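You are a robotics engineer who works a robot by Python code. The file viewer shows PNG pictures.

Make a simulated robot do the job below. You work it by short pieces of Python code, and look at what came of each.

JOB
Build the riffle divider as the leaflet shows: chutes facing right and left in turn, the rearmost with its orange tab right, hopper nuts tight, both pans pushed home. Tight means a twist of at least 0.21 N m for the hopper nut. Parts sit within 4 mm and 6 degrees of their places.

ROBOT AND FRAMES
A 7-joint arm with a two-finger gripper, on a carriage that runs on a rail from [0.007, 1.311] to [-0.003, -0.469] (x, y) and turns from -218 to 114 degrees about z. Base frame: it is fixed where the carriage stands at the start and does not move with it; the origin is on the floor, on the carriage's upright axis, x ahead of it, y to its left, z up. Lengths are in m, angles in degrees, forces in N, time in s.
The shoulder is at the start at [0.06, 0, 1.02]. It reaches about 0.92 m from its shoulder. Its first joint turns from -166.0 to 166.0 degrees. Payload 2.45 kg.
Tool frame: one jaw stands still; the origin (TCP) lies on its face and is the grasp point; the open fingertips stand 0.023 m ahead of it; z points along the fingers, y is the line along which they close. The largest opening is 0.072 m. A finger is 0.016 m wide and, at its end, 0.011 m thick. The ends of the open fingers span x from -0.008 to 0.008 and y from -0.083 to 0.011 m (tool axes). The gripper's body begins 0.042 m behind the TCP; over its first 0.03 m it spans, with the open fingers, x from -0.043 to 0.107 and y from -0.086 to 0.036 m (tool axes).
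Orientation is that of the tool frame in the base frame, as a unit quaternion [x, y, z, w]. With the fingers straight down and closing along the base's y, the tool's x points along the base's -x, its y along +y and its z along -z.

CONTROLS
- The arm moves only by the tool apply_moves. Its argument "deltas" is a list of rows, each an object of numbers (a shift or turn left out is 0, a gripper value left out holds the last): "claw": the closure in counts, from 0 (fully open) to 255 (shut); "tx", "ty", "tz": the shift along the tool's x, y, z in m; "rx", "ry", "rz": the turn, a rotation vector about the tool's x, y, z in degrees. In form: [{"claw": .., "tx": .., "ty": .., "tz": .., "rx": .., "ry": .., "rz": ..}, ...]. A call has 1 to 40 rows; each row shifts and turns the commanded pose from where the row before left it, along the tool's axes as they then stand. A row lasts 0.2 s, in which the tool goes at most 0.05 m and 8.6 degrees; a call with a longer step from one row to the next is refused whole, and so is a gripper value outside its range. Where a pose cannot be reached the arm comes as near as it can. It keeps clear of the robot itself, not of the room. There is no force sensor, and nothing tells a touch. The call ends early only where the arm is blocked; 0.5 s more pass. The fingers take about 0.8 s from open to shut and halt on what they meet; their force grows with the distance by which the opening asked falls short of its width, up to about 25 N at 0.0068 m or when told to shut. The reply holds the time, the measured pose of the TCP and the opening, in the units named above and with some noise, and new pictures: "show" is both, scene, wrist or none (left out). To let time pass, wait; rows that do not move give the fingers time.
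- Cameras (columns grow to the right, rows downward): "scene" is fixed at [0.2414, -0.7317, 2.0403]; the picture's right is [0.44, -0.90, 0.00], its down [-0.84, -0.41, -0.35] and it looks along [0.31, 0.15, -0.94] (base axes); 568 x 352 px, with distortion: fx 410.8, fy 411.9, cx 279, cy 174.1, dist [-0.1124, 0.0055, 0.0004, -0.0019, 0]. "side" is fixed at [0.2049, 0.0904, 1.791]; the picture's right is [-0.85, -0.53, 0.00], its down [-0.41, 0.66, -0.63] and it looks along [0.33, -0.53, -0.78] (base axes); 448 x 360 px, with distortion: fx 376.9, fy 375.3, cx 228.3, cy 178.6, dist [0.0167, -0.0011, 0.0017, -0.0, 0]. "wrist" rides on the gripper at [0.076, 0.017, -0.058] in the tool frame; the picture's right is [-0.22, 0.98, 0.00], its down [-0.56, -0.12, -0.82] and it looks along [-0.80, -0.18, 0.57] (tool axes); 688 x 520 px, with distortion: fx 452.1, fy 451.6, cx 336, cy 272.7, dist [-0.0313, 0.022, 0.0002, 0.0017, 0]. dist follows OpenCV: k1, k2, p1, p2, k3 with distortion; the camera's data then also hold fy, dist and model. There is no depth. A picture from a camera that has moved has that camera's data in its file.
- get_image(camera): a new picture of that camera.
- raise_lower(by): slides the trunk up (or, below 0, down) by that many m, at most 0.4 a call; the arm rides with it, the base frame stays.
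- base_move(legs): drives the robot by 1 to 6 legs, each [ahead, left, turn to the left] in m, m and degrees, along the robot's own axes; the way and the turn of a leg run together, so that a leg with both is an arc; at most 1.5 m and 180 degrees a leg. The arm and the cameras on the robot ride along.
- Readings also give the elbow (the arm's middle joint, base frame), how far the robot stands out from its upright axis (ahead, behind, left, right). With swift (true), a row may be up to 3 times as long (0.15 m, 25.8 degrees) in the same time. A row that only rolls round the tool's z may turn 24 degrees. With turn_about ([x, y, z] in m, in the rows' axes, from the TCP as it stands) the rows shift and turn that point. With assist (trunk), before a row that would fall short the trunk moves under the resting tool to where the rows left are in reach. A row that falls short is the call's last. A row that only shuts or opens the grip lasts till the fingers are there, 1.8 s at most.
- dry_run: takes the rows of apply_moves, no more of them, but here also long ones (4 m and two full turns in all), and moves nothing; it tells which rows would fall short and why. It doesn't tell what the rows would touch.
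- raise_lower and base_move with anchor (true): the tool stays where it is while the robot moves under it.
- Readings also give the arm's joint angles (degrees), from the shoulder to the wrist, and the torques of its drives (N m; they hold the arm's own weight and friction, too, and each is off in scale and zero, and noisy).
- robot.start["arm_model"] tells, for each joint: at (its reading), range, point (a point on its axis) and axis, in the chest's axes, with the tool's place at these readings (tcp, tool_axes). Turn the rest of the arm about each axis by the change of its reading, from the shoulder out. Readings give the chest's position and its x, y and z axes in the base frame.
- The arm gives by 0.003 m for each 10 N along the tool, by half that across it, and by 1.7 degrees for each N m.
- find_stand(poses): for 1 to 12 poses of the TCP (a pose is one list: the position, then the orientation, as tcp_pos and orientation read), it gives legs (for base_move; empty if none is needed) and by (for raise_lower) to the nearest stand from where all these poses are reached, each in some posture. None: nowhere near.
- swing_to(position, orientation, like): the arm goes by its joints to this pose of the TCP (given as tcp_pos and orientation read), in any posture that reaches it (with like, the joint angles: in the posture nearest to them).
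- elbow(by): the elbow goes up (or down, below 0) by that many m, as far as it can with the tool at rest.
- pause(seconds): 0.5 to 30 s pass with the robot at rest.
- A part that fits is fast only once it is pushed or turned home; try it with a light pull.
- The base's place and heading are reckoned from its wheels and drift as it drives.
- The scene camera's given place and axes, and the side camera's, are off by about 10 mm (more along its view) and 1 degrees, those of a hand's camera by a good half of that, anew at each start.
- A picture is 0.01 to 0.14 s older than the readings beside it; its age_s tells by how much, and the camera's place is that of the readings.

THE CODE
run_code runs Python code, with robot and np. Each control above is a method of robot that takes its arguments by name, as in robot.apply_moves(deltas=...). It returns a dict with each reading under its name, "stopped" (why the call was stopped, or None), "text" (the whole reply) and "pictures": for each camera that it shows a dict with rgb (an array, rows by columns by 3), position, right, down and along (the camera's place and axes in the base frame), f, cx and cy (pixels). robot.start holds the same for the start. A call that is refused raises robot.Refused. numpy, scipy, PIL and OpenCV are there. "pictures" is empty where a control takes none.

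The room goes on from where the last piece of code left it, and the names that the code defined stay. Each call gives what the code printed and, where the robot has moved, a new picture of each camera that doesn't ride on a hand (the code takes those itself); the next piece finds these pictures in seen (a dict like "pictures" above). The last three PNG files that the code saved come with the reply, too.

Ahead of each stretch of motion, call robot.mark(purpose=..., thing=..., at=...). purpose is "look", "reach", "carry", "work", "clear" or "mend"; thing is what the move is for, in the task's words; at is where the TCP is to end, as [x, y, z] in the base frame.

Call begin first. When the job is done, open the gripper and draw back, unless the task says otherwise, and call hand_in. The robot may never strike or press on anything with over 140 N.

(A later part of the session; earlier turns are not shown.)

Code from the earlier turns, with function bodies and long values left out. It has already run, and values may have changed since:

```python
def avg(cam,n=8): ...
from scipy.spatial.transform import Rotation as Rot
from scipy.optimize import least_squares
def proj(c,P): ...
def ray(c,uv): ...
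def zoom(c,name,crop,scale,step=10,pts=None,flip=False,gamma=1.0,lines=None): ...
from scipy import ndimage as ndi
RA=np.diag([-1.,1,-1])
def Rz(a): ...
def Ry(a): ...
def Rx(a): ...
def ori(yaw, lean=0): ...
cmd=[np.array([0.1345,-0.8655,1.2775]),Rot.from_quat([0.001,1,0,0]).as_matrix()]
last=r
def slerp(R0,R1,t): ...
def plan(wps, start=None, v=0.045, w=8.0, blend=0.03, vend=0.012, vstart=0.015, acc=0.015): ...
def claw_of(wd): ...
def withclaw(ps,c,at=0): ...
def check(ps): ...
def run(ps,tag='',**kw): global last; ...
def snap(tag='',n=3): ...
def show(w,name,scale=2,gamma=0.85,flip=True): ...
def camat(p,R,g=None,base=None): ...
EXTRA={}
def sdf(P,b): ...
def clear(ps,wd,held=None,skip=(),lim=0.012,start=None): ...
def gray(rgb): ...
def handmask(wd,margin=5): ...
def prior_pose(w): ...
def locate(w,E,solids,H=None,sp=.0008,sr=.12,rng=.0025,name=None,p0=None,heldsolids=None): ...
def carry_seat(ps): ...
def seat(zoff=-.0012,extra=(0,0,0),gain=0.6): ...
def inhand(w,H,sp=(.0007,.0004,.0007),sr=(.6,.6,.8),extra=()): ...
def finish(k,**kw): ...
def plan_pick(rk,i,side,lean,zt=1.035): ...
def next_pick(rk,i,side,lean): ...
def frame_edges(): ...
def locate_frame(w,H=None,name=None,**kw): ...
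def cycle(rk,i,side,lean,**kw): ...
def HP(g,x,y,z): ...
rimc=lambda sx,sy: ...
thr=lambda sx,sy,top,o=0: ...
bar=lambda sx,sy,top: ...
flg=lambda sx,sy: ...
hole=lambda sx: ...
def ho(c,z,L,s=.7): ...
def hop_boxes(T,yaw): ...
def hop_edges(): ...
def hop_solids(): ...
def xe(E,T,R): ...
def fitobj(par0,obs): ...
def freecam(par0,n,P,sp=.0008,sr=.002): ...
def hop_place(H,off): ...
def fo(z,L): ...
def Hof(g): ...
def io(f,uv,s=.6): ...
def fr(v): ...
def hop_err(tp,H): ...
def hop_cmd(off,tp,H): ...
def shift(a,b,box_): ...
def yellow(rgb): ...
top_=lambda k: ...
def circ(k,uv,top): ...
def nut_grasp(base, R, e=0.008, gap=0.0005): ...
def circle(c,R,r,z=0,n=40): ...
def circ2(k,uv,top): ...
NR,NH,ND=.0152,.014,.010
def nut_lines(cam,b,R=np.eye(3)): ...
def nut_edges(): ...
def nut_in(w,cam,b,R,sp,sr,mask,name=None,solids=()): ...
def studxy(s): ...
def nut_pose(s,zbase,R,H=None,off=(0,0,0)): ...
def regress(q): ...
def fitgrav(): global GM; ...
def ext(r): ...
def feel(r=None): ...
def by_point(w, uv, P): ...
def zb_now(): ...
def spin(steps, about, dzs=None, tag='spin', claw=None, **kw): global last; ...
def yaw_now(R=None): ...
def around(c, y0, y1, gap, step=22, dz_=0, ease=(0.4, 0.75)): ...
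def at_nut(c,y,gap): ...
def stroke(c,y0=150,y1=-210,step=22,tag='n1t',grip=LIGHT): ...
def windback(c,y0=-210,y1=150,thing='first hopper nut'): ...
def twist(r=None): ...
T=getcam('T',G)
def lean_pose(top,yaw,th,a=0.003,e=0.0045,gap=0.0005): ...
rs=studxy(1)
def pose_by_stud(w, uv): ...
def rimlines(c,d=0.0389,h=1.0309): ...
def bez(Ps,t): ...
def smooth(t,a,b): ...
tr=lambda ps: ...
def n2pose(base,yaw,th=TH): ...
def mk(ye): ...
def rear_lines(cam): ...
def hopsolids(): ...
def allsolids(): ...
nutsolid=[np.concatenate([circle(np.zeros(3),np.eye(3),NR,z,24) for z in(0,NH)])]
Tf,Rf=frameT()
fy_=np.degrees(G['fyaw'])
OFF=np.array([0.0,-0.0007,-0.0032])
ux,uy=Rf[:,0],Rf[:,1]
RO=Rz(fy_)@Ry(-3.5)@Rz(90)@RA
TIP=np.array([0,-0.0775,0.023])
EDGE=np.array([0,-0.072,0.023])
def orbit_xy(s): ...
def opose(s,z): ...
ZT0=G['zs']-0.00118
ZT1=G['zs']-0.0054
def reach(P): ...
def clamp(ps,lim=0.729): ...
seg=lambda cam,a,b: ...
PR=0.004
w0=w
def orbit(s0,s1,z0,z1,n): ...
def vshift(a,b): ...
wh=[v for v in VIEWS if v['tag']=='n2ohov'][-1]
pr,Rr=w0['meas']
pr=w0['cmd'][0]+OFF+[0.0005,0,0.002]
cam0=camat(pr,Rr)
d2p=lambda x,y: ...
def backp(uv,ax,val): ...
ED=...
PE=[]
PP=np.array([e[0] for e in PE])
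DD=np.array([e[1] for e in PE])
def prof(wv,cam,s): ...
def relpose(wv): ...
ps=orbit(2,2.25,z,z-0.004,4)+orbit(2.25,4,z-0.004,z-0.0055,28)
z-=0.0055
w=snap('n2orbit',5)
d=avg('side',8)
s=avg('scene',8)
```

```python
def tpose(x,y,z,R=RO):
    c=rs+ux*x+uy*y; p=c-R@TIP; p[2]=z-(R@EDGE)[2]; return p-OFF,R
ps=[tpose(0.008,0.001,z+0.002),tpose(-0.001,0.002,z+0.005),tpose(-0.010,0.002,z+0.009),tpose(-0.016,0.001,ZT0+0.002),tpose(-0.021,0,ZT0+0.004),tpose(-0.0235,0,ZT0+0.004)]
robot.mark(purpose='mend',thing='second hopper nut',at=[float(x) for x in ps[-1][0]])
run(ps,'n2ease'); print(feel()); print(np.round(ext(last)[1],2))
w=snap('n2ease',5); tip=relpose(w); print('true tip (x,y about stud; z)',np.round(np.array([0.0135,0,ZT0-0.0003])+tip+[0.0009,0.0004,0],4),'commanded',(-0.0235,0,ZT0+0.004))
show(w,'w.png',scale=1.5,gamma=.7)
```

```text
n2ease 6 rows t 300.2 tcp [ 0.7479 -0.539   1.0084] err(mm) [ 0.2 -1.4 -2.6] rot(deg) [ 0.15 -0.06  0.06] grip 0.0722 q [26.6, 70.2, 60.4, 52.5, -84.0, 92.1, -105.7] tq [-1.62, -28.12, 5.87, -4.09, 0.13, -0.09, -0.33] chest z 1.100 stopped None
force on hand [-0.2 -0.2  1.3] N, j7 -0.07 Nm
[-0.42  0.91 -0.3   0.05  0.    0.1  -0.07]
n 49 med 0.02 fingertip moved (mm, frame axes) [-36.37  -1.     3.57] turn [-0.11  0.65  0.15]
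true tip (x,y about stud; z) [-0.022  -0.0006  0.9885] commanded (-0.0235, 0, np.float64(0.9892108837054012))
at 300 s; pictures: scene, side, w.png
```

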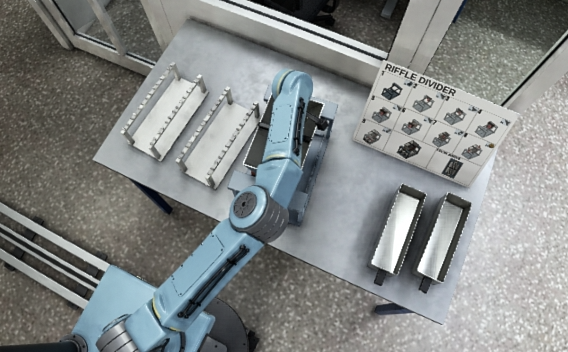

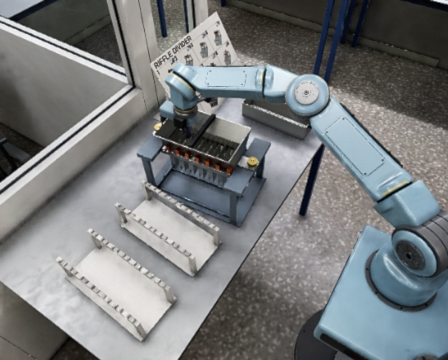

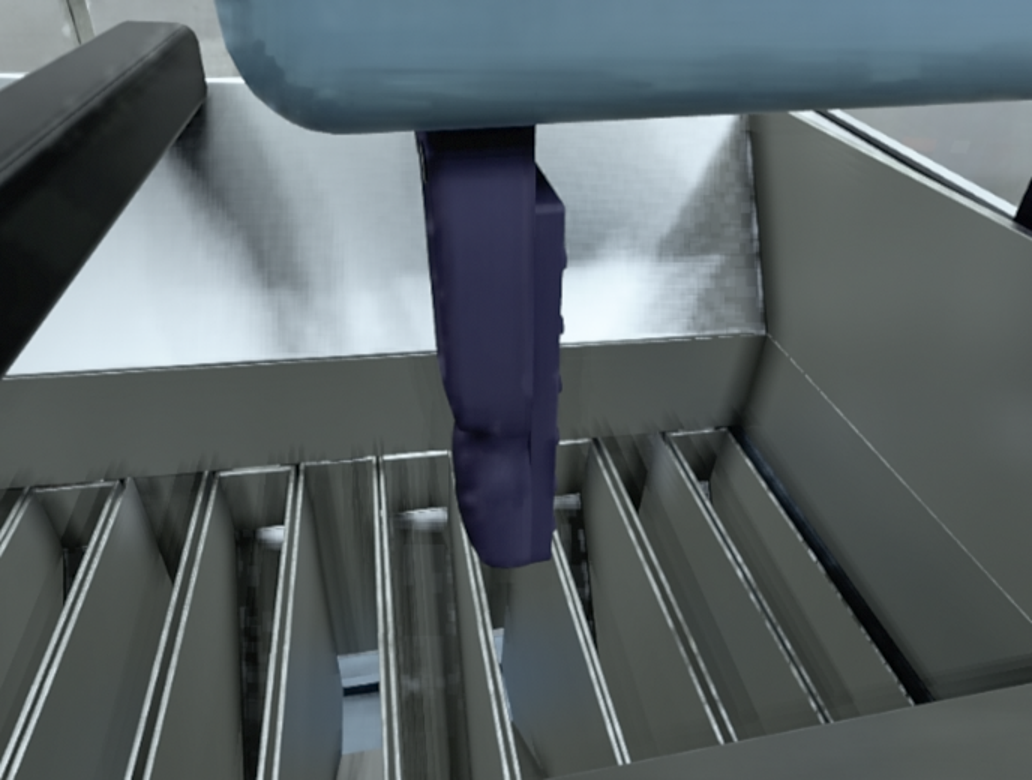

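```python
CH=np.array([-0.002,-0.4625,1.100]); SH=CH+[.06,0,0]
OFF=OFF+ux*0.0008+uy*(-0.0005)+[0,0,-0.0007]
def rim_path(inear=0.0026,ifar=0.0018,ilat=0.0026):
    hx,hy,rc=0.004,0.0065,0.0015; pts=[]
    for cx,cy,a0 in((-hx,hy,180),(hx,hy,90),(hx,-hy,0),(-hx,-hy,-90)):
        for a in np.radians(np.linspace(a0,a0-90,16)):
            c,s=np.cos(a),np.sin(a); m=NR+rc-(ilat*s*s+(ifar if c>0 else inear)*c*c); pts.append((cx+m*c+0.0005,cy+m*s))
    p0=(pts[0][0],0); pts=np.array([p0]+pts+[p0]); L=np.r_[0,np.cumsum(np.linalg.norm(np.diff(pts,axis=0),axis=1))]
    return pts,L
RP,RL=rim_path(); print('perimeter',RL[-1])
def rim_xy(s): t=(s%1)*RL[-1]; return np.interp(t,RL,RP[:,0]),np.interp(t,RL,RP[:,1])
ZR=0.9745
for lx,ly in ((4.5,0),(4.5,2.5),(5,3)):
    RO2=Rz(fy_)@Ry(-lx)@Rx(-ly)@Rz(90)@RA
    o=[tpose(-0.023,0,ZR,RO2)]+[tpose(*rim_xy(s),ZR,RO2) for s in np.linspace(0,1,19)]
    print(lx,ly,clear(tr(o),0.072,start=tr(o)[0],lim=0.012))
print([np.round(rim_xy(s),4).tolist() for s in (0,.25,.45,.46,.47,.5,.75)])
```

```text
perimeter 0.13184294830502277
4.5 0 reach 0.727; cam-hopside-1 -1.2@0, housing-hopside-1 1.6@15, housing-hopside1 1.7@5, housing-hopend1 3.8@8, mov-hopend1 4.3@0, fix-bodyk2 6.3@5, fix-bodyk3 6.3@1, fix-bodyk4 6.3@0
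4.5 2.5 reach 0.725; housing-hopside1 -1.1@5, cam-hopside-1 1.6@0, housing-hopend1 2.9@8, mov-hopend1 4.2@0, housing-hopside-1 4.4@15, fix-bodyk2 5.9@5, fix-bodyk3 5.9@1, fix-bodyk4 5.9@0
5 3 reach 0.723; housing-hopside1 -1.7@5, cam-hopside-1 1.2@0, housing-hopend1 2.3@8, mov-hopend1 3.7@0, housing-hopside-1 5.0@15, fix-bodyk2 5.1@5, fix-bodyk3 5.1@1, fix-bodyk4 5.1@0
[[-0.0176, 0.0], [0.0008, 0.0206], [0.0194, 0.0066], [0.0194, 0.0053], [0.0194, 0.004], [0.0194, 0.0], [0.0008, -0.0206]]
at 300 s; pictures: none, as the robot has not moved
```

```python
RO2=Rz(fy_)@Ry(-4.5)@Rx(-3.5)@Rz(90)@RA; ZR=0.975
def rim(s0,s1,n): return [tpose(*rim_xy(s),ZR,RO2) for s in np.linspace(s0,s1,n+1)[1:]]
ps=[tpose(-0.0235,0,0.986,slerp(RO,RO2,.5)),tpose(-0.0235,0,0.980,RO2),tpose(-0.023,0,ZR+0.0005,RO2),tpose(-0.0195,0.001,ZR,RO2)]+rim(0.01,1.462,27)
print(clear(tr(ps),0.072,skip=('hopside1',),start=(cmd[0]+OFF,cmd[1]))); print(check(ps))
robot.mark(purpose='work',thing='second hopper nut',at=[float(x) for x in ps[-1][0]])
run(ps,'n2rim'); print(feel()); print(np.round(ext(last)[1],2))
w=snap('n2rim',5); tip=relpose(w); print('true tip',np.round(np.array([0.0135,0,ZT0-0.0003])+tip,4),'commanded',np.round(rim_xy(1.462),4))
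show(w,'w.png',scale=1.5,gamma=.7)
```

```text
reach 0.724; housing-hopend1 3.0@10, cam-hopside-1 3.2@3, mov-hopend1 4.2@1, housing-hopside-1 5.7@17, fix-bodyk3 6.3@3, fix-bodyk2 6.3@7, fix-bodyk1 6.3@10, fix-bodyk4 6.6@3
every row is in reach
n2rim 31 rows t 306.7 tcp [ 0.7902 -0.5257  0.9932] err(mm) [ 1.6  0.8 -2.9] rot(deg) [ 0.41 -0.24  0.71] grip 0.0722 q [16.4, 75.0, 54.1, 33.8, -84.2, 95.4, -114.3] tq [1.68, -29.16, 3.0, -4.29, -0.24, 0.77, -0.07] chest z 1.100 stopped None
force on hand [6.7 3.2 1.3] N, j7 0.17 Nm
[ 2.88  1.82 -1.15  0.28 -0.34  1.    0.17]
n 68 med 0.08 fingertip moved (mm, frame axes) [ 5.05  6.49 -9.61] turn [-2.99 -1.18  0.23]
true tip [0.0186 0.0065 0.9753] commanded [0.0194 0.005 ]
at 307 s; pictures: scene, side, w.png
```

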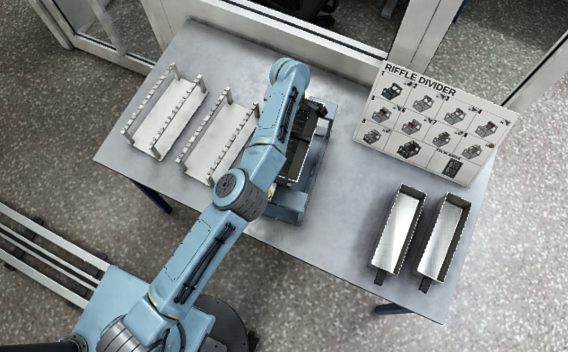

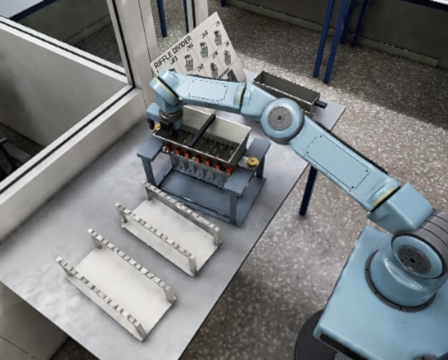

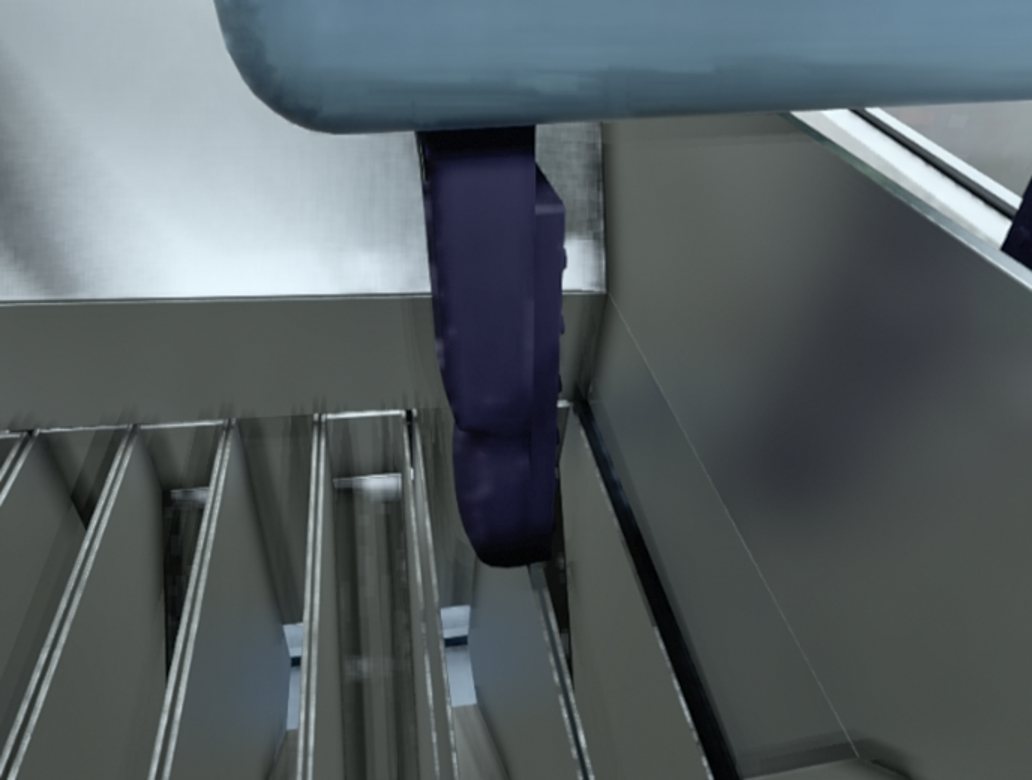

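```python
def felt():
    Fh,d=ext(last); f=(Fh-[-0.1,-0.1,1.3])@Rf; return 'radial %.1f, along the rim %.1f, up %.1f N; j1 %.2f j7 %.2f'%(f[0],f[1],f[2],d[0],d[6])
print(felt())
ps=rim(1.462,2.462,18)
run(ps,'n2rim'); print(felt())
w=snap('n2rim',5); tip=relpose(w); print('true tip',np.round(np.array([0.0135,0,ZT0-0.0003])+tip,4))
```

```text
radial 7.1, along the rim 2.6, up 0.0 N; j1 2.88 j7 0.17
n2rim 18 rows t 311.0 tcp [ 0.7898 -0.5248  0.991 ] err(mm) [ 1.2  1.7 -5.1] rot(deg) [ 0.57 -0.38  1.05] grip 0.0722 q [16.6, 74.9, 54.3, 34.2, -84.2, 95.1, -114.2] tq [2.65, -28.82, 2.88, -4.56, -0.46, 0.46, -0.04] chest z 1.098 stopped None
radial 5.8, along the rim 3.8, up 0.7 N; j1 3.85 j7 0.20
n 64 med 0.24 fingertip moved (mm, frame axes) [ 5.03  8.44 -9.7 ] turn [-2.89 -1.37  0.69]
true tip [0.0185 0.0084 0.9752]
at 311 s; pictures: scene, side
```

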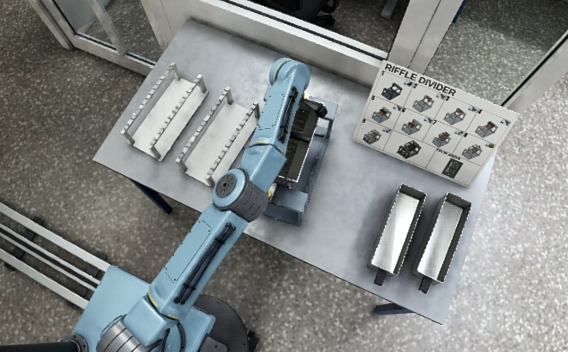

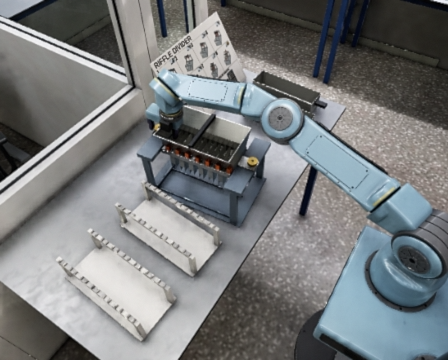

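```python
def twist_now(tag):
    w=snap(tag,4); Fh,d=ext(last); f=(Fh-[-0.1,-0.1,1.3])@Rf
    al=Rot.from_matrix(w['meas'][1]@cmd[1].T).as_rotvec()[2]
    ft=f[1]*np.cos(al)-f[0]*np.sin(al); tip=np.array([0.0135,0,ZT0-0.0003])+relpose(w)
    print('   ',felt(),'| twist %.3f Nm'%(ft*NR),'| true tip',np.round(tip,4)); return ft*NR,tip,f
for x,y in [(0.0174,0.001),(0.0156,-0.003),(0.0142,-0.007)]:
    run([tpose(x,y,ZR,RO2)],'n2tight'); tq,tip,f=twist_now('n2tight')
    if tq>0.3 or tip[1]<-0.005 or np.linalg.norm(f)>50: break
```

```text
n2tight 1 rows t 311.6 tcp [ 0.7899 -0.5282  0.9918] err(mm) [ 2.8  2.5 -4.3] rot(deg) [ 0.25 -0.56  1.04] grip 0.0722 q [16.9, 74.8, 54.3, 34.4, -84.1, 94.8, -114.3] tq [5.46, -29.26, 2.2, -4.58, -0.6, 1.25, 0.11] chest z 1.098 stopped None
n 72 med 0.04 fingertip moved (mm, frame axes) [ 4.76  5.18 -9.8 ] turn [-3.06 -1.36  0.66]
    radial 12.5, along the rim 5.5, up -0.9 N; j1 6.66 j7 0.35 | twist 0.080 Nm | true tip [0.0183 0.0052 0.9751]
n2tight 1 rows t 312.2 tcp [ 0.7895 -0.5319  0.992 ] err(mm) [ 3.8  2.9 -4.1] rot(deg) [ 0.49 -0.62  1.3 ] grip 0.0722 q [17.1, 74.8, 54.2, 34.3, -83.9, 94.8, -114.8] tq [6.87, -28.59, 0.85, -4.84, -0.83, 1.73, 0.22] chest z 1.098 stopped None
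n 75 med 0.03 fingertip moved (mm, frame axes) [ 4.82  2.09 -9.45] turn [-3.11 -1.46  0.81]
    radial 16.0, along the rim 7.1, up -0.4 N; j1 8.07 j7 0.46 | twist 0.103 Nm | true tip [0.0183 0.0021 0.9755]
n2tight 1 rows t 312.7 tcp [ 0.789  -0.5328  0.9909] err(mm) [ 4.3  6.2 -5.2] rot(deg) [ 0.64 -0.76  1.79] grip 0.0722 q [17.7, 74.6, 54.4, 35.0, -83.6, 94.2, -115.0] tq [11.55, -27.77, -0.41, -5.37, -1.36, 2.99, 0.42] chest z 1.099 stopped None
n 73 med 0.09 fingertip moved (mm, frame axes) [ 4.57  1.03 -9.29] turn [-3.07 -1.6   1.3 ]
    radial 25.4, along the rim 11.0, up -1.1 N; j1 12.75 j7 0.66 | twist 0.155 Nm | true tip [0.0181 0.001  0.9756]
at 313 s; pictures: scene, side
```

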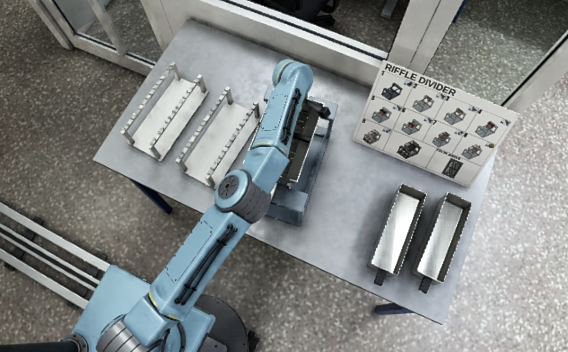

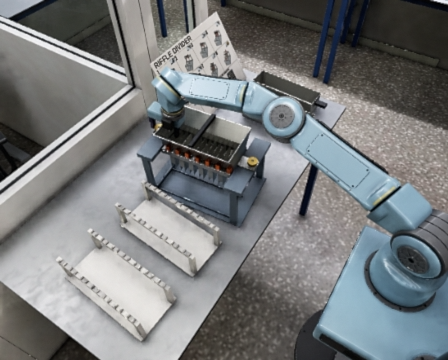

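```python
from scipy.optimize import minimize
def edge_pts(a,b,n=60): return np.array(a)+np.outer(np.linspace(0,1,n),np.array(b)-np.array(a))
def fine_hand(wd):
    fx=np.r_[edge_pts((-.008,.014,-.042),(-.008,.014,0),85),edge_pts((-.008,0,-.042),(-.008,0,.023))]
    mv=np.r_[edge_pts((-.008,-wd,-.042),(-.008,-wd,.023)),edge_pts((-.008,-wd-.014,-.042),(-.008,-wd-.014,0))]
    hs=np.concatenate([edge_pts((x,-.086,z),(x,.03,z),120) for x,z in[(-.018,-.042),(-.014,-.042),(-.01,-.042),(-.021,-.044)]])
    bx=np.concatenate([edge_pts((-.043,y,-.048),(-.02,y,-.048),25) for y in np.linspace(-.02,.02,9)])
    return dict(fix=fx,mov=mv,housing=hs,box=bx)
WALL=EXTRA['hopend1']; top2=rs+[0,0,ZT1]
def grip_pose(yaw,th,tx,a,e,gap=-0.0006):
    R=Rz(yaw)@Ry(th)@Rx(tx)@RA; Q=top2-[0,0,e]
    return Q-R@np.array([-a,-(NR+gap),0.023]),R
def rooms(P,wd=0.0284): return {k:round(1000*sdf(v@P[1].T+P[0],WALL).min(),1) for k,v in fine_hand(wd).items()}
rch=lambda P:np.linalg.norm(P[0]-P[1][:,2]*.1816-SH)
print(np.round(grip_pose(155,20.5,0,.003,.004)[1]-ori(155,-20.5),4).max())
for tx in (-5,-2.5,0,2.5):
  for a in (0.003,0.005):
    for th in np.arange(17,25,.25):
        if max(rch(grip_pose(y,th,tx,a,.004)) for y in (158,144))<0.7315: break
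    print('tilt',tx,'a',a,'lean',th,[(y,rooms(grip_pose(y,th,tx,a,.004))) for y in (158,144)])
```

```text
0.0
tilt -5 a 0.003 lean 18.0 [(158, {'fix': np.float64(0.9), 'mov': np.float64(19.8), 'housing': np.float64(0.8), 'box': np.float64(5.4)}), (144, {'fix': np.float64(-0.8), 'mov': np.float64(24.7), 'housing': np.float64(0.7), 'box': np.float64(2.9)})]
tilt -5 a 0.005 lean 18.5 [(158, {'fix': np.float64(2.3), 'mov': np.float64(21.0), 'housing': np.float64(0.9), 'box': np.float64(5.2)}), (144, {'fix': np.float64(-0.7), 'mov': np.float64(25.8), 'housing': np.float64(0.9), 'box': np.float64(2.6)})]
tilt -2.5 a 0.003 lean 19.0 [(158, {'fix': np.float64(1.2), 'mov': np.float64(20.0), 'housing': np.float64(0.9), 'box': np.float64(4.4)}), (144, {'fix': np.float64(-0.8), 'mov': np.float64(25.7), 'housing': np.float64(0.8), 'box': np.float64(1.5)})]
tilt -2.5 a 0.005 lean 19.5 [(158, {'fix': np.float64(2.5), 'mov': np.float64(21.3), 'housing': np.float64(1.2), 'box': np.float64(4.2)}), (144, {'fix': np.float64(-0.2), 'mov': np.float64(26.8), 'housing': np.float64(1.2), 'box': np.float64(1.2)})]
tilt 0 a 0.003 lean 20.5 [(158, {'fix': np.float64(1.0), 'mov': np.float64(19.8), 'housing': np.float64(0.6), 'box': np.float64(3.0)}), (144, {'fix': np.float64(-0.8), 'mov': np.float64(26.3), 'housing': np.float64(0.6), 'box': np.float64(-0.2)})]
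tilt 0 a 0.005 lean 21.25 [(158, {'fix': np.float64(2.0), 'mov': np.float64(20.9), 'housing': np.float64(0.9), 'box': np.float64(2.7)}), (144, {'fix': np.float64(-0.1), 'mov': np.float64(27.2), 'housing': np.float64(0.9), 'box': np.float64(-0.5)})]
tilt 2.5 a 0.003 lean 22.25 [(158, {'fix': np.float64(0.4), 'mov': np.float64(19.5), 'housing': np.float64(-0.2), 'box': np.float64(1.5)}), (144, {'fix': np.float64(-0.6), 'mov': np.float64(26.8), 'housing': np.float64(0.1), 'box': np.float64(-0.7)})]
tilt 2.5 a 0.005 lean 22.75 [(158, {'fix': np.float64(1.8), 'mov': np.float64(20.8), 'housing': np.float64(0.3), 'box': np.float64(1.2)}), (144, {'fix': np.float64(0.4), 'mov': np.float64(27.9), 'housing': np.float64(0.5), 'box': np.float64(-0.6)})]
at 313 s; pictures: none, as the robot has not moved
```

```python
GP=dict(th=19.5,tx=-2.5,a=0.0045)
def gpose(yaw,e=0.004,gap=-0.0006):
    p,R=grip_pose(yaw,GP['th'],GP['tx'],GP['a'],e,gap); return p-OFF,R
U=[tpose(0.0168,-0.003,ZR,RO2),tpose(0.0195,0.0,ZR,RO2),tpose(0.0225,0.001,ZR+0.001,RO2)]
Y2=158; Hv=gpose(Y2,e=-0.008,gap=0.002)
A0=U[-1]
Pb=(A0[0]+[-0.003,0,0.030],RO2)
Pc=(A0[0]+[-0.012,0,0.078],slerp(RO2,Hv[1],0.15))
Pd=(Hv[0]+[-0.022,0,0.058],slerp(RO2,Hv[1],0.88))
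Pe=(Hv[0]+[-0.004,0,0.014],Hv[1])
tps=clamp(plan([Pb+(0.01,),Pc+(0.02,),Pd+(0.02,),Pe+(0.008,),Hv],start=A0,v=0.03,w=8.3,vstart=0.008,vend=0.005,acc=0.008),0.7305)
print(len(tps),np.round([reach(e) for e in tps],3))
print(clear(tr(tps),0.072,skip=('hopside1',),start=tr([A0])[0],lim=0.02)); print(clear(tr(tps[7:]),0.036,start=tr(tps)[6],lim=0.02))
print(check(U+tps+[gpose(Y2),gpose(152),gpose(146)]))
print([np.round((e[0]+OFF+e[1]@[0,0,.023]-Tf)@Rf,3).tolist() for e in tps])
```

```text
13 [0.726 0.726 0.724 0.721 0.721 0.721 0.722 0.722 0.722 0.724 0.727 0.729 0.73 ]
reach 0.730; fix-hopend1 4.2@9, housing-hopend1 8.2@0, cam-hopside-1 8.9@0, fix-bodyk1 11.9@0, fix-bodyk0 12.6@0, mov-stud1 13.1@0, fix-stud1 13.3@12, mov-hopfl1 15.1@0
reach 0.730; fix-hopend1 4.2@2, housing-hopend1 12.5@5, fix-stud1 13.3@5, mov-stud1 15.2@5, housing-hopside-1 17.7@5
would fall short: row 16 (row 16: joint 7 at its end (1 is at the shoulder); short by 0.009 m and 1.0 degrees; another posture of the arm reaches the last pose; with assist the robot looks for a place from which the rows are in reach)
[[0.105, 0.001, 0.98], [0.103, 0.001, 0.996], [0.099, 0.001, 1.021], [0.096, 0.001, 1.046], [0.102, -0.002, 1.048], [0.109, -0.005, 1.048], [0.116, -0.008, 1.048], [0.123, -0.011, 1.048], [0.13, -0.014, 1.048], [0.14, -0.016, 1.031], [0.149, -0.017, 1.011], [0.154, -0.017, 0.997], [0.156, -0.017, 0.99]]
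at 313 s; pictures: scene, side
```

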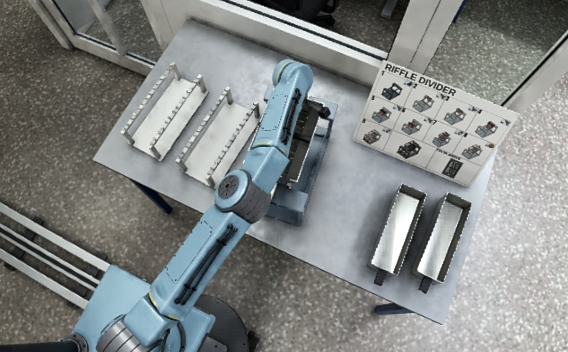

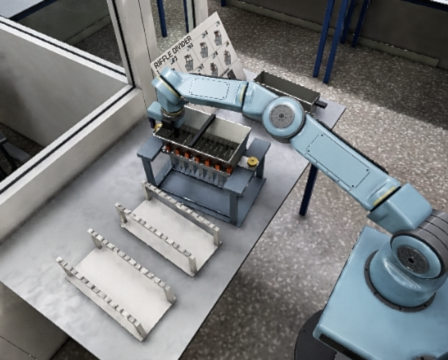

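```python
Hv=gpose(155.5,e=-0.008,gap=0.002)
Pc=(A0[0]+[-0.010,0,0.080],slerp(RO2,Hv[1],0.15))
Pd=(Hv[0]+[-0.016,0,0.060],slerp(RO2,Hv[1],0.88))
Pe=(Hv[0]+[-0.003,0,0.014],Hv[1])
tps=clamp(plan([Pb+(0.01,),Pc+(0.02,),Pd+(0.02,),Pe+(0.008,),Hv],start=A0,v=0.03,w=8.3,vstart=0.008,vend=0.005,acc=0.008),0.7305)
print(clear(tr(tps),0.072,skip=('hopside1',),start=tr([A0])[0],lim=0.012)); print(clear(tr(tps[7:]),0.035,start=tr(tps)[6],lim=0.012))
t=check(U+tps+[gpose(158),gpose(152),gpose(146)]); print(t)
if t.startswith('every'):
    robot.mark(purpose='reach',thing='second hopper nut',at=[float(x) for x in gpose(158)[0]])
    run(U+withclaw(tps,claw_of(0.035),8),'n2back'); print(feel())
    w=snap('n2hov2',6); show(w,'w.png',scale=1.5); zoom(w,'a.png',(200,100,340,240),7.5,step=10,flip=True,gamma=.8)
```

```text
reach 0.730; fix-hopend1 3.9@12, housing-hopend1 8.1@0, cam-hopside-1 8.8@0, fix-bodyk1 11.8@0
reach 0.730; fix-hopend1 3.9@5
every row is in reach
n2back 16 rows t 316.4 tcp [ 0.8388 -0.5439  1.0134] err(mm) [ 0.6 -1.8 -1.9] rot(deg) [ 0.14  0.1  -0.04] grip 0.0346 q [13.6, 77.3, 55.2, 24.0, -85.1, 83.7, -172.9] tq [-0.98, -31.11, 3.67, -3.93, 0.2, -0.42, -0.25] chest z 1.102 stopped None
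force on hand [ 0.1 -0.1  0.2] N, j7 -0.04 Nm
at 316 s; pictures: scene, side, w.png, a.png
```

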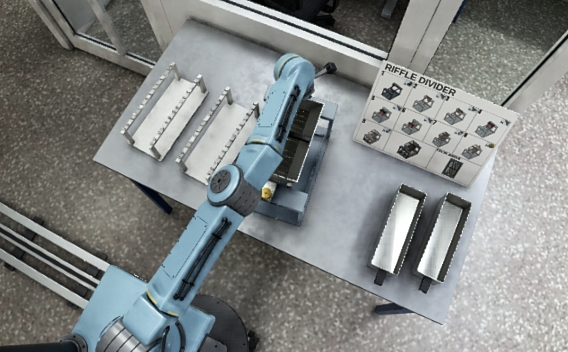

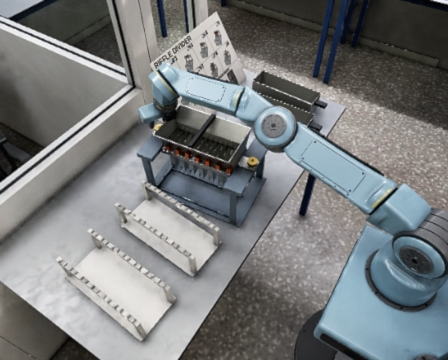

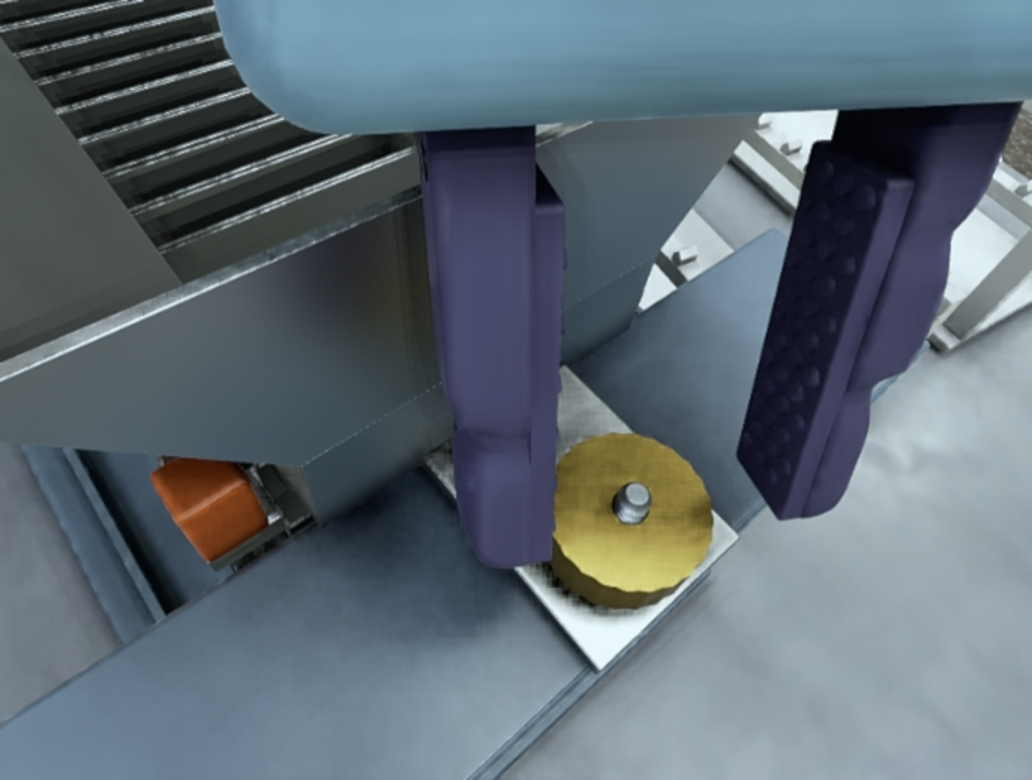

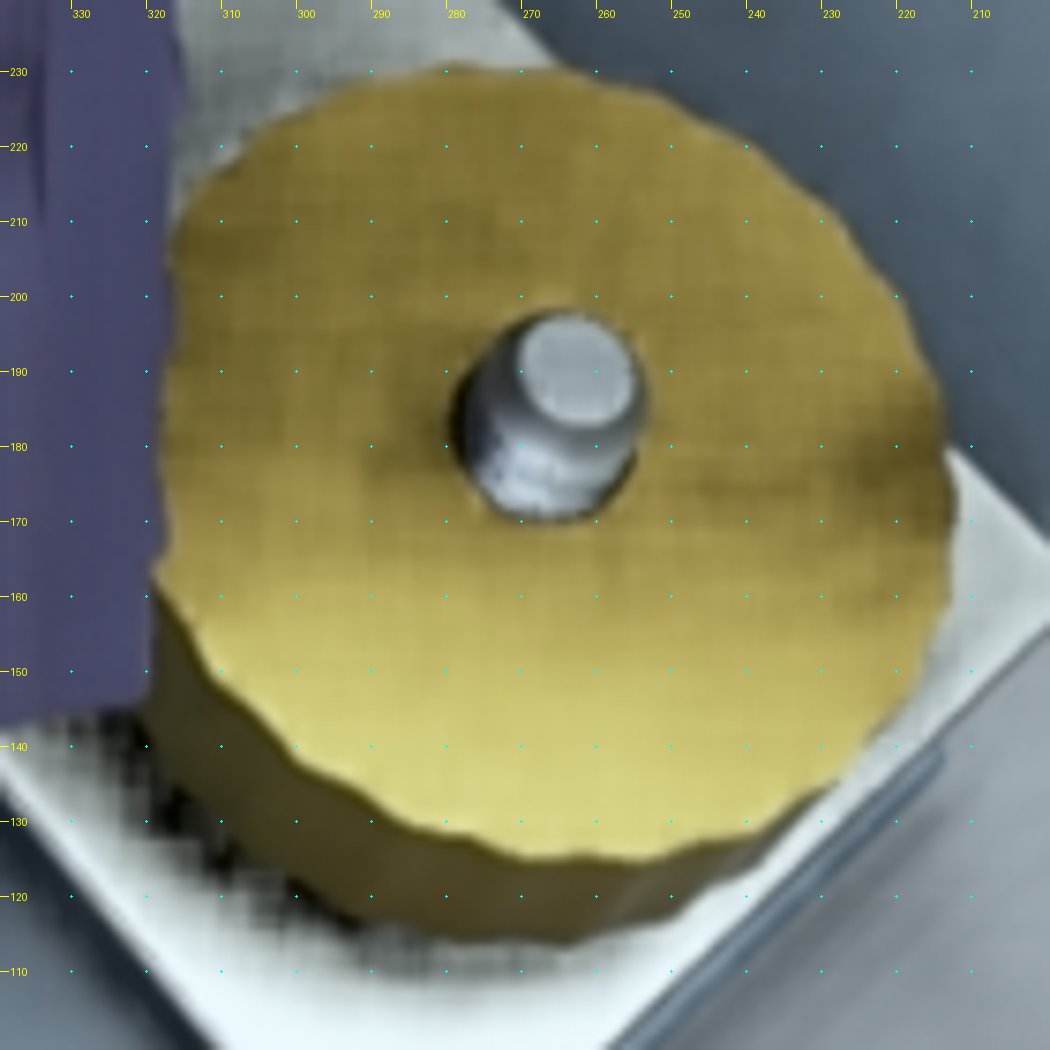

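```python
p,R=prior_pose(w); p=cmd[0]+OFF; cam=camat(p,R)
Tn,Rn=nut_in(w,cam,top2-[0,0,NH],np.eye(3),0.002,0.002,handmask(0.035))
tp_=Tn+[0,0,NH]; print('nut top seen - model (mm)',np.round((tp_-top2)*1000,2))
hs=np.linspace(0,0.008,161); uv=proj(cam,tp_+np.outer(hs,[0,0,1])); i=np.argmin(np.linalg.norm(uv-[262.5,190.2],axis=1)); print('stud out',hs[i],uv[i],uv[0])
zoom(w,'a.png',(200,100,340,240),7.5,step=0,flip=True,gamma=.8,lines=nut_lines(cam,Tn,Rn)+[proj(cam,circle(tp_+[0,0,hs[i]],np.eye(3),.002))])
pt,Rt=locate(w,frame_edges(),allsolids(),H=(R.T@(Tn-p),R.T),heldsolids=nutsolid,p0=(p,R),sp=(.001,.001,.001),sr=.15)
print('true-cmd by nut',np.round((OFF-(tp_-top2))*1000,2))
```

```text
nut: n 89 med 0.51 px; shift mm [ 0.1  0.3 -0.5] (sd [0.1 0.2 0.4]) turn deg [-0. -0.  0.] (sd [0. 0. 0.])
nut top seen - model (mm) [ 0.07  0.28 -0.52]
stud out 0.0049 [263.1263 190.4997] [267.6745 182.3386]
locate: n 20/23 med 0.43 px, from prior mm [-0.4 -0.   1. ] (sd [0.3 1.  0.6]); true-cmd mm [ 0.4 -1.2 -2.9] deg [0.16 0.04 0.03]
true-cmd by nut [ 0.78 -1.39 -3.38]
at 316 s; pictures: a.png
```

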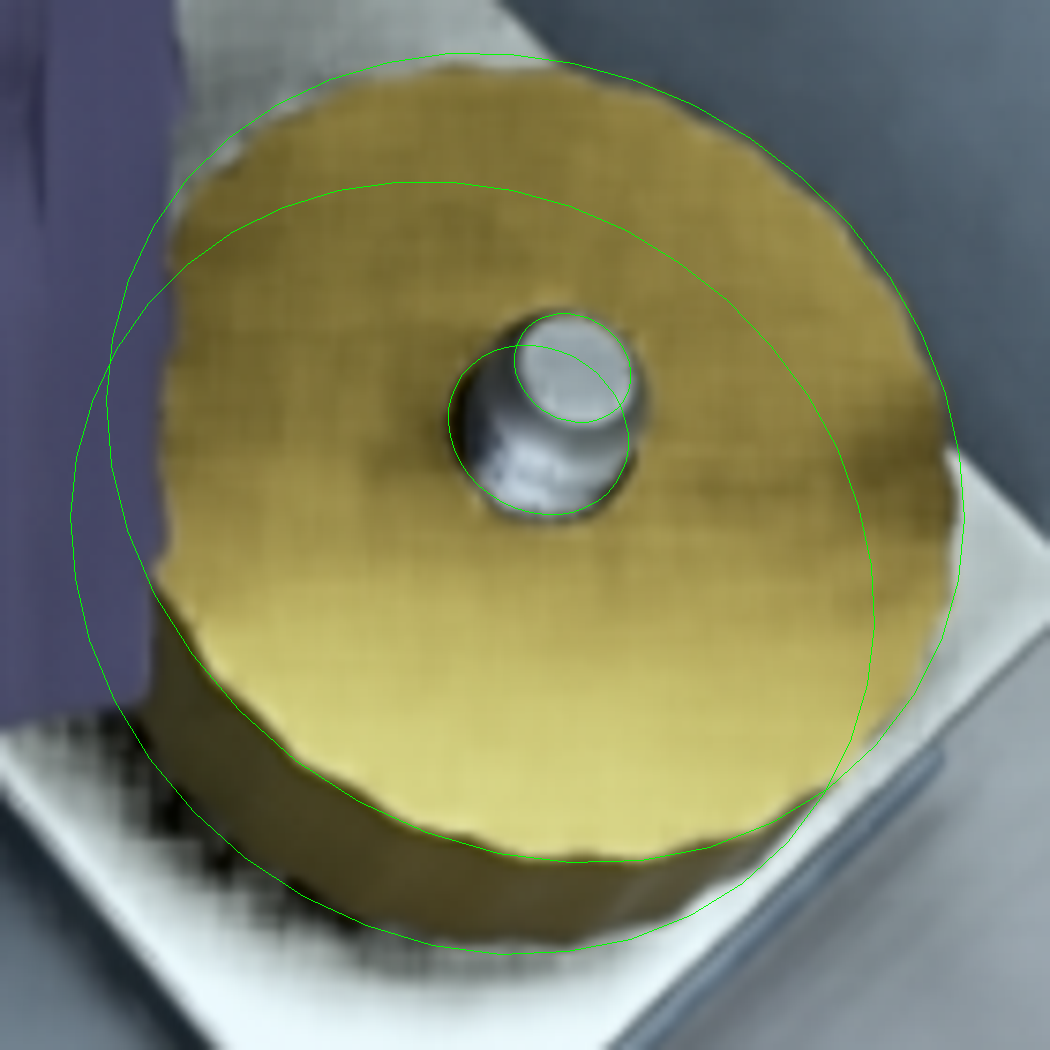

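```python
OFF=np.array([0.0006,-0.0013,-0.0032])
g=gpose(157.5,gap=-0.0003)
ps=[gpose(156,e=-0.004,gap=0.0018),gpose(157,e=0.001,gap=0.0015),gpose(157.5,e=0.0035,gap=0.0012),g,(g[0],g[1],255)]
print(check(ps))
run(ps,'n2grip2'); print(feel(),np.round(ext(last)[1],2))
w=snap('n2grip2',5); zoom(w,'b0.png',(160,90,380,300),4.5,step=10,flip=True,gamma=.8)
b0=cmd[1].T@(top2-[0,0,NH]-OFF-cmd[0]); Hh=nut_in(w,T,b0,cmd[1].T,0.002,0.3,handmask(0.029)); print(b0,Hh[0])
```

```text
every row is in reach
n2grip2 5 rows t 317.9 tcp [ 0.8392 -0.5405  1.0007] err(mm) [-0.6 -0.4 -2. ] rot(deg) [ 0.5  -0.3   0.16] grip 0.0290 q [15.8, 79.5, 63.9, 27.2, -93.3, 82.5, -171.9] tq [0.08, -28.25, 3.57, -2.49, -0.07, -0.11, -0.27] chest z 1.107 stopped None
force on hand [1.  1.4 3.5] N, j7 -0.06 Nm [ 1.28  2.66 -0.54  0.84 -0.26  0.3  -0.06]
nut: n 79 med 0.49 px; shift mm [-0.1 -0.8 -0.1] (sd [0.1 0.2 0.4]) turn deg [-0.07 -0.07  0.  ] (sd [0.28 0.27 0.3 ])
[-0.0078 -0.0145  0.0324] [-0.0077 -0.0137  0.0326]
at 318 s; pictures: scene, side, b0.png
```

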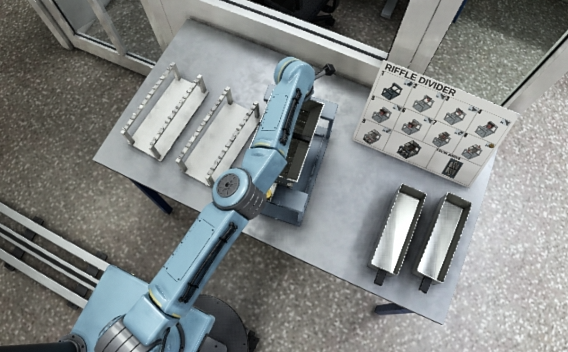

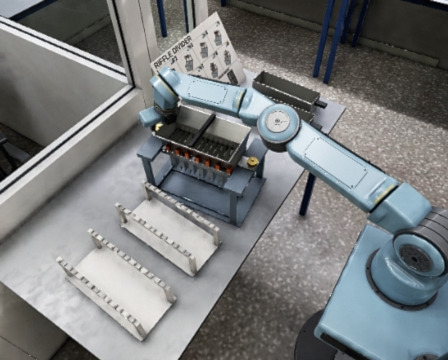

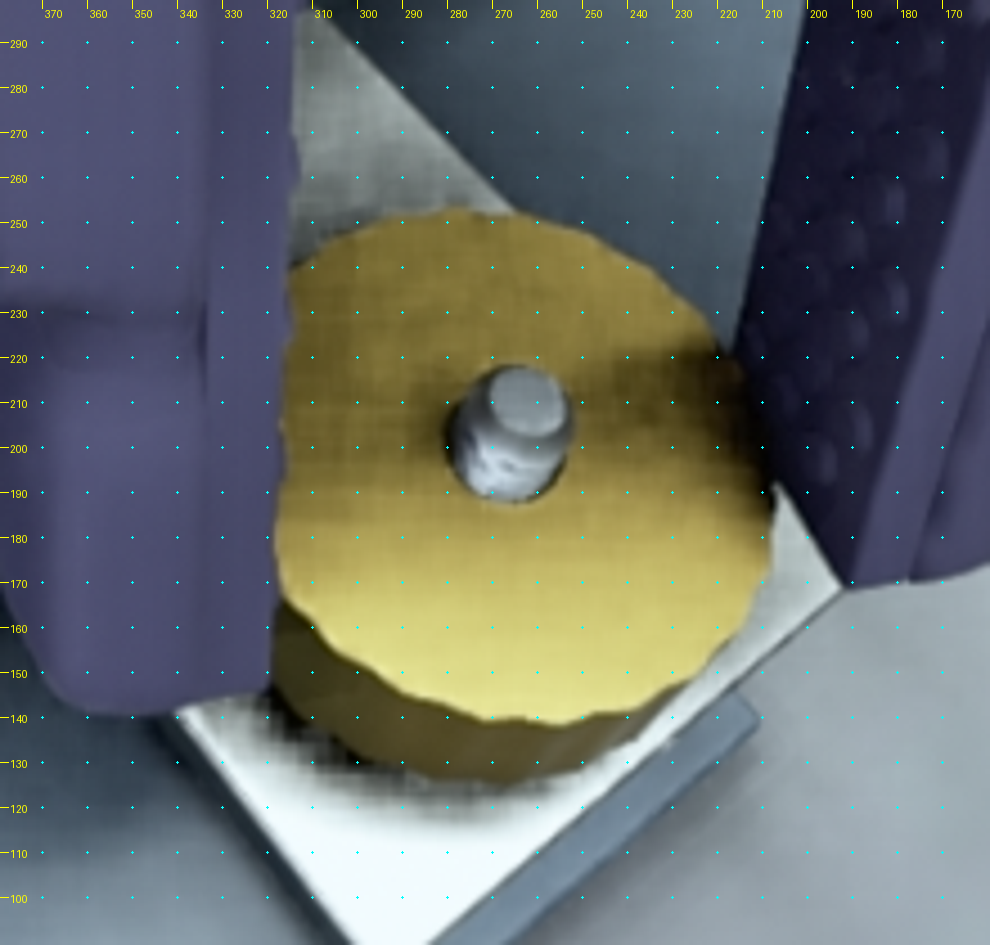

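```python
robot.mark(purpose='work',thing='second hopper nut',at=[float(x) for x in gpose(146)[0]])
for i,y in enumerate((152,146.5)):
    run([gpose(y,e=0.0036,gap=-0.0008)],'n2turn'); print(feel(),np.round(ext(last)[1],2))
    w=snap('n2turn',5); zoom(w,'b%d.png'%(i+1),(160,90,380,300),4.5,step=10,flip=True,gamma=.8)
```

```text
n2turn 1 rows t 318.5 tcp [ 0.8376 -0.5398  1.0008] err(mm) [-1.2 -1.  -2.4] rot(deg) [ 0.16 -0.09  0.38] grip 0.0283 q [14.3, 79.5, 62.1, 25.5, -93.9, 84.0, -167.5] tq [1.06, -30.39, 2.77, -4.05, -0.35, -0.45, -0.09] chest z 1.107 stopped None
force on hand [0.2 2.8 1.2] N, j7 0.12 Nm [ 2.26  0.74 -1.03 -0.52 -0.5  -0.04  0.12]
n2turn 1 rows t 319.3 tcp [ 0.8374 -0.5392  0.9997] err(mm) [-0.3 -1.5 -3.5] rot(deg) [0.23 0.22 0.56] grip 0.0283 q [13.1, 79.6, 60.5, 23.8, -94.4, 85.5, -163.2] tq [0.24, -29.82, 2.38, -4.21, -0.23, 0.01, -0.13] chest z 1.107 stopped None
force on hand [2.2 2.2 1.6] N, j7 0.08 Nm [ 1.44  1.51 -1.12 -0.51 -0.35  0.42  0.08]
at 319 s; pictures: scene, side, b1.png, b2.png
```

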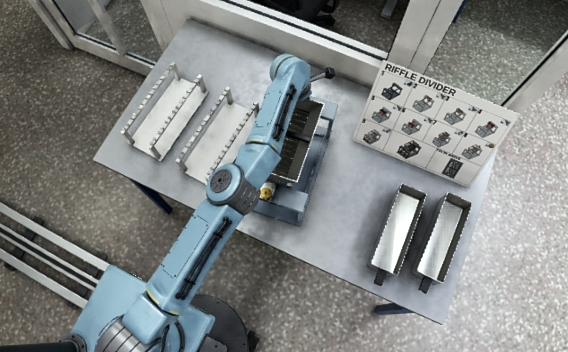

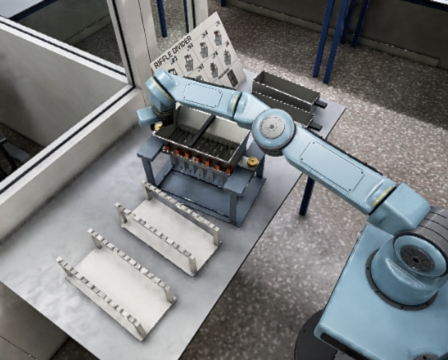

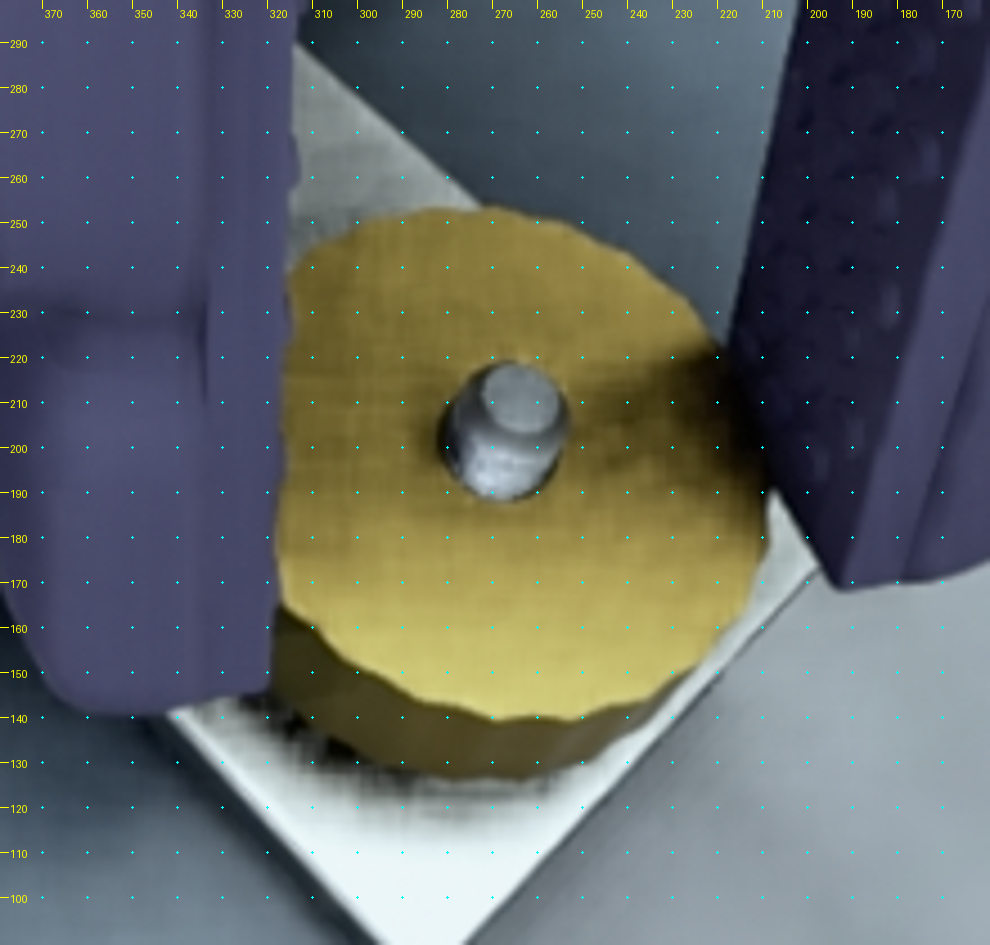

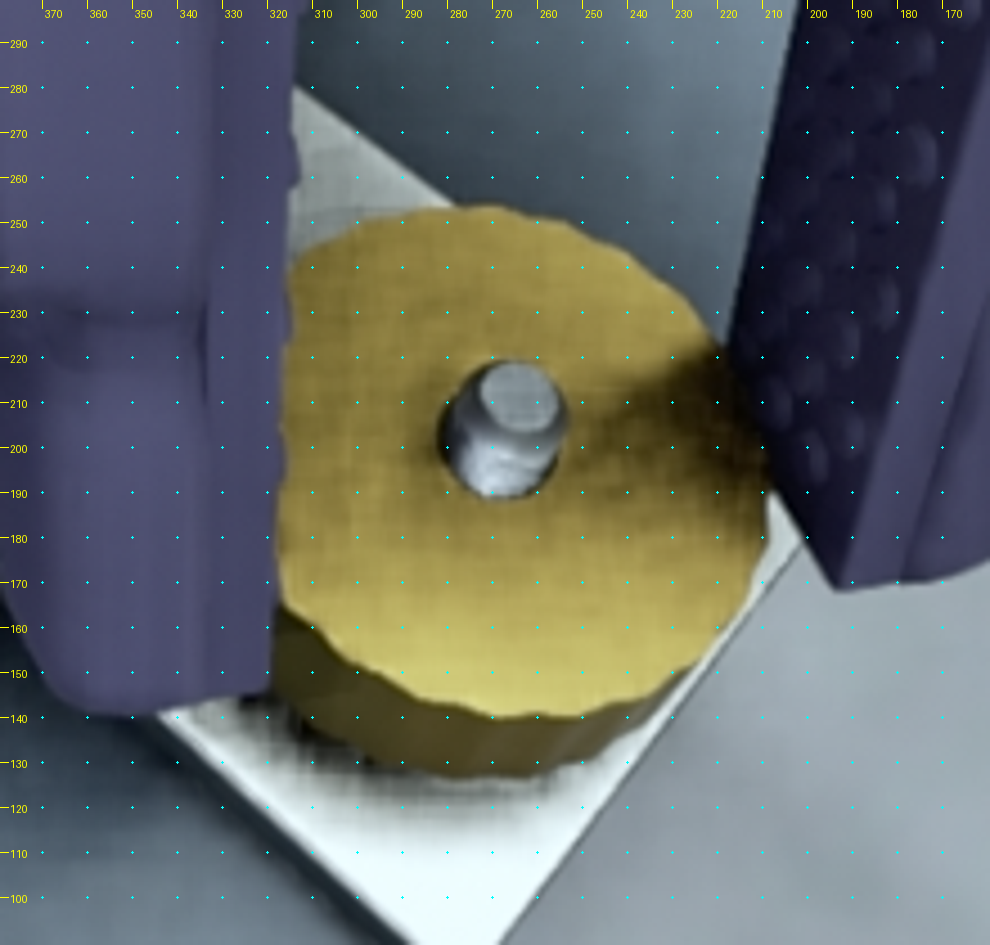

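```python
def restroke(k):
    g=gpose(157.5,e=0.0036,gap=-0.0005)
    ps=[(cmd[0],cmd[1],claw_of(0.0335)),gpose(148,e=0.0034,gap=0.0007),gpose(155,e=0.0034,gap=0.0012),g,(g[0],g[1],255)]
    robot.mark(purpose='reach',thing='second hopper nut',at=[float(x) for x in g[0]])
    run(ps,'n2regrip'); print('   ',feel(),np.round(ext(last)[1],2)); w=snap('n2regrip',5); zoom(w,'b0.png',(160,90,380,300),4.5,step=10,flip=True,gamma=.8)
    robot.mark(purpose='work',thing='second hopper nut',at=[float(x) for x in gpose(146.5)[0]])
    for i,y in enumerate((152,146.5)):
        run([gpose(y,e=0.0036,gap=-0.0008)],'n2turn'); print('   ',feel(),np.round(ext(last)[1],2))
        w=snap('n2turn',5); zoom(w,'b%d.png'%(i+1),(160,90,380,300),4.5,step=10,flip=True,gamma=.8)
restroke(0)
```

```text
n2regrip 5 rows t 321.2 tcp [ 0.84   -0.5414  1.    ] err(mm) [ 0.1 -1.5 -3.1] rot(deg) [ 0.16  0.11 -0.14] grip 0.0288 q [14.8, 79.5, 61.9, 25.5, -91.9, 83.0, -172.7] tq [-1.05, -29.48, 3.48, -3.49, 0.08, -0.32, -0.34] chest z 1.107 stopped None
    force on hand [-0.5  0.5  2. ] N, j7 -0.13 Nm [ 0.15  1.55 -0.32  0.05 -0.1   0.08 -0.13]
n2turn 1 rows t 321.9 tcp [ 0.8392 -0.5393  1.0009] err(mm) [ 0.4 -0.5 -2.3] rot(deg) [0.13 0.16 0.24] grip 0.0288 q [13.9, 79.3, 60.5, 24.8, -92.4, 83.9, -167.7] tq [-1.4, -30.51, 2.66, -3.57, -0.05, -0.23, -0.06] chest z 1.107 stopped None
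    force on hand [0.4 0.6 1. ] N, j7 0.15 Nm [-0.2   0.67 -0.97  0.13 -0.2   0.18  0.15]
n2turn 1 rows t 322.6 tcp [ 0.8379 -0.5394  1.0001] err(mm) [ 0.2 -1.7 -3.1] rot(deg) [0.3  0.32 0.34] grip 0.0288 q [12.6, 79.5, 58.9, 23.0, -92.9, 85.4, -163.4] tq [-0.21, -28.6, 2.87, -2.92, 0.01, 0.05, -0.11] chest z 1.107 stopped None
    force on hand [2.  1.  3.4] N, j7 0.10 Nm [ 0.99  2.78 -0.45  0.95 -0.11  0.46  0.1 ]
at 323 s; pictures: scene, side, b0.png, b1.png, b2.png
```

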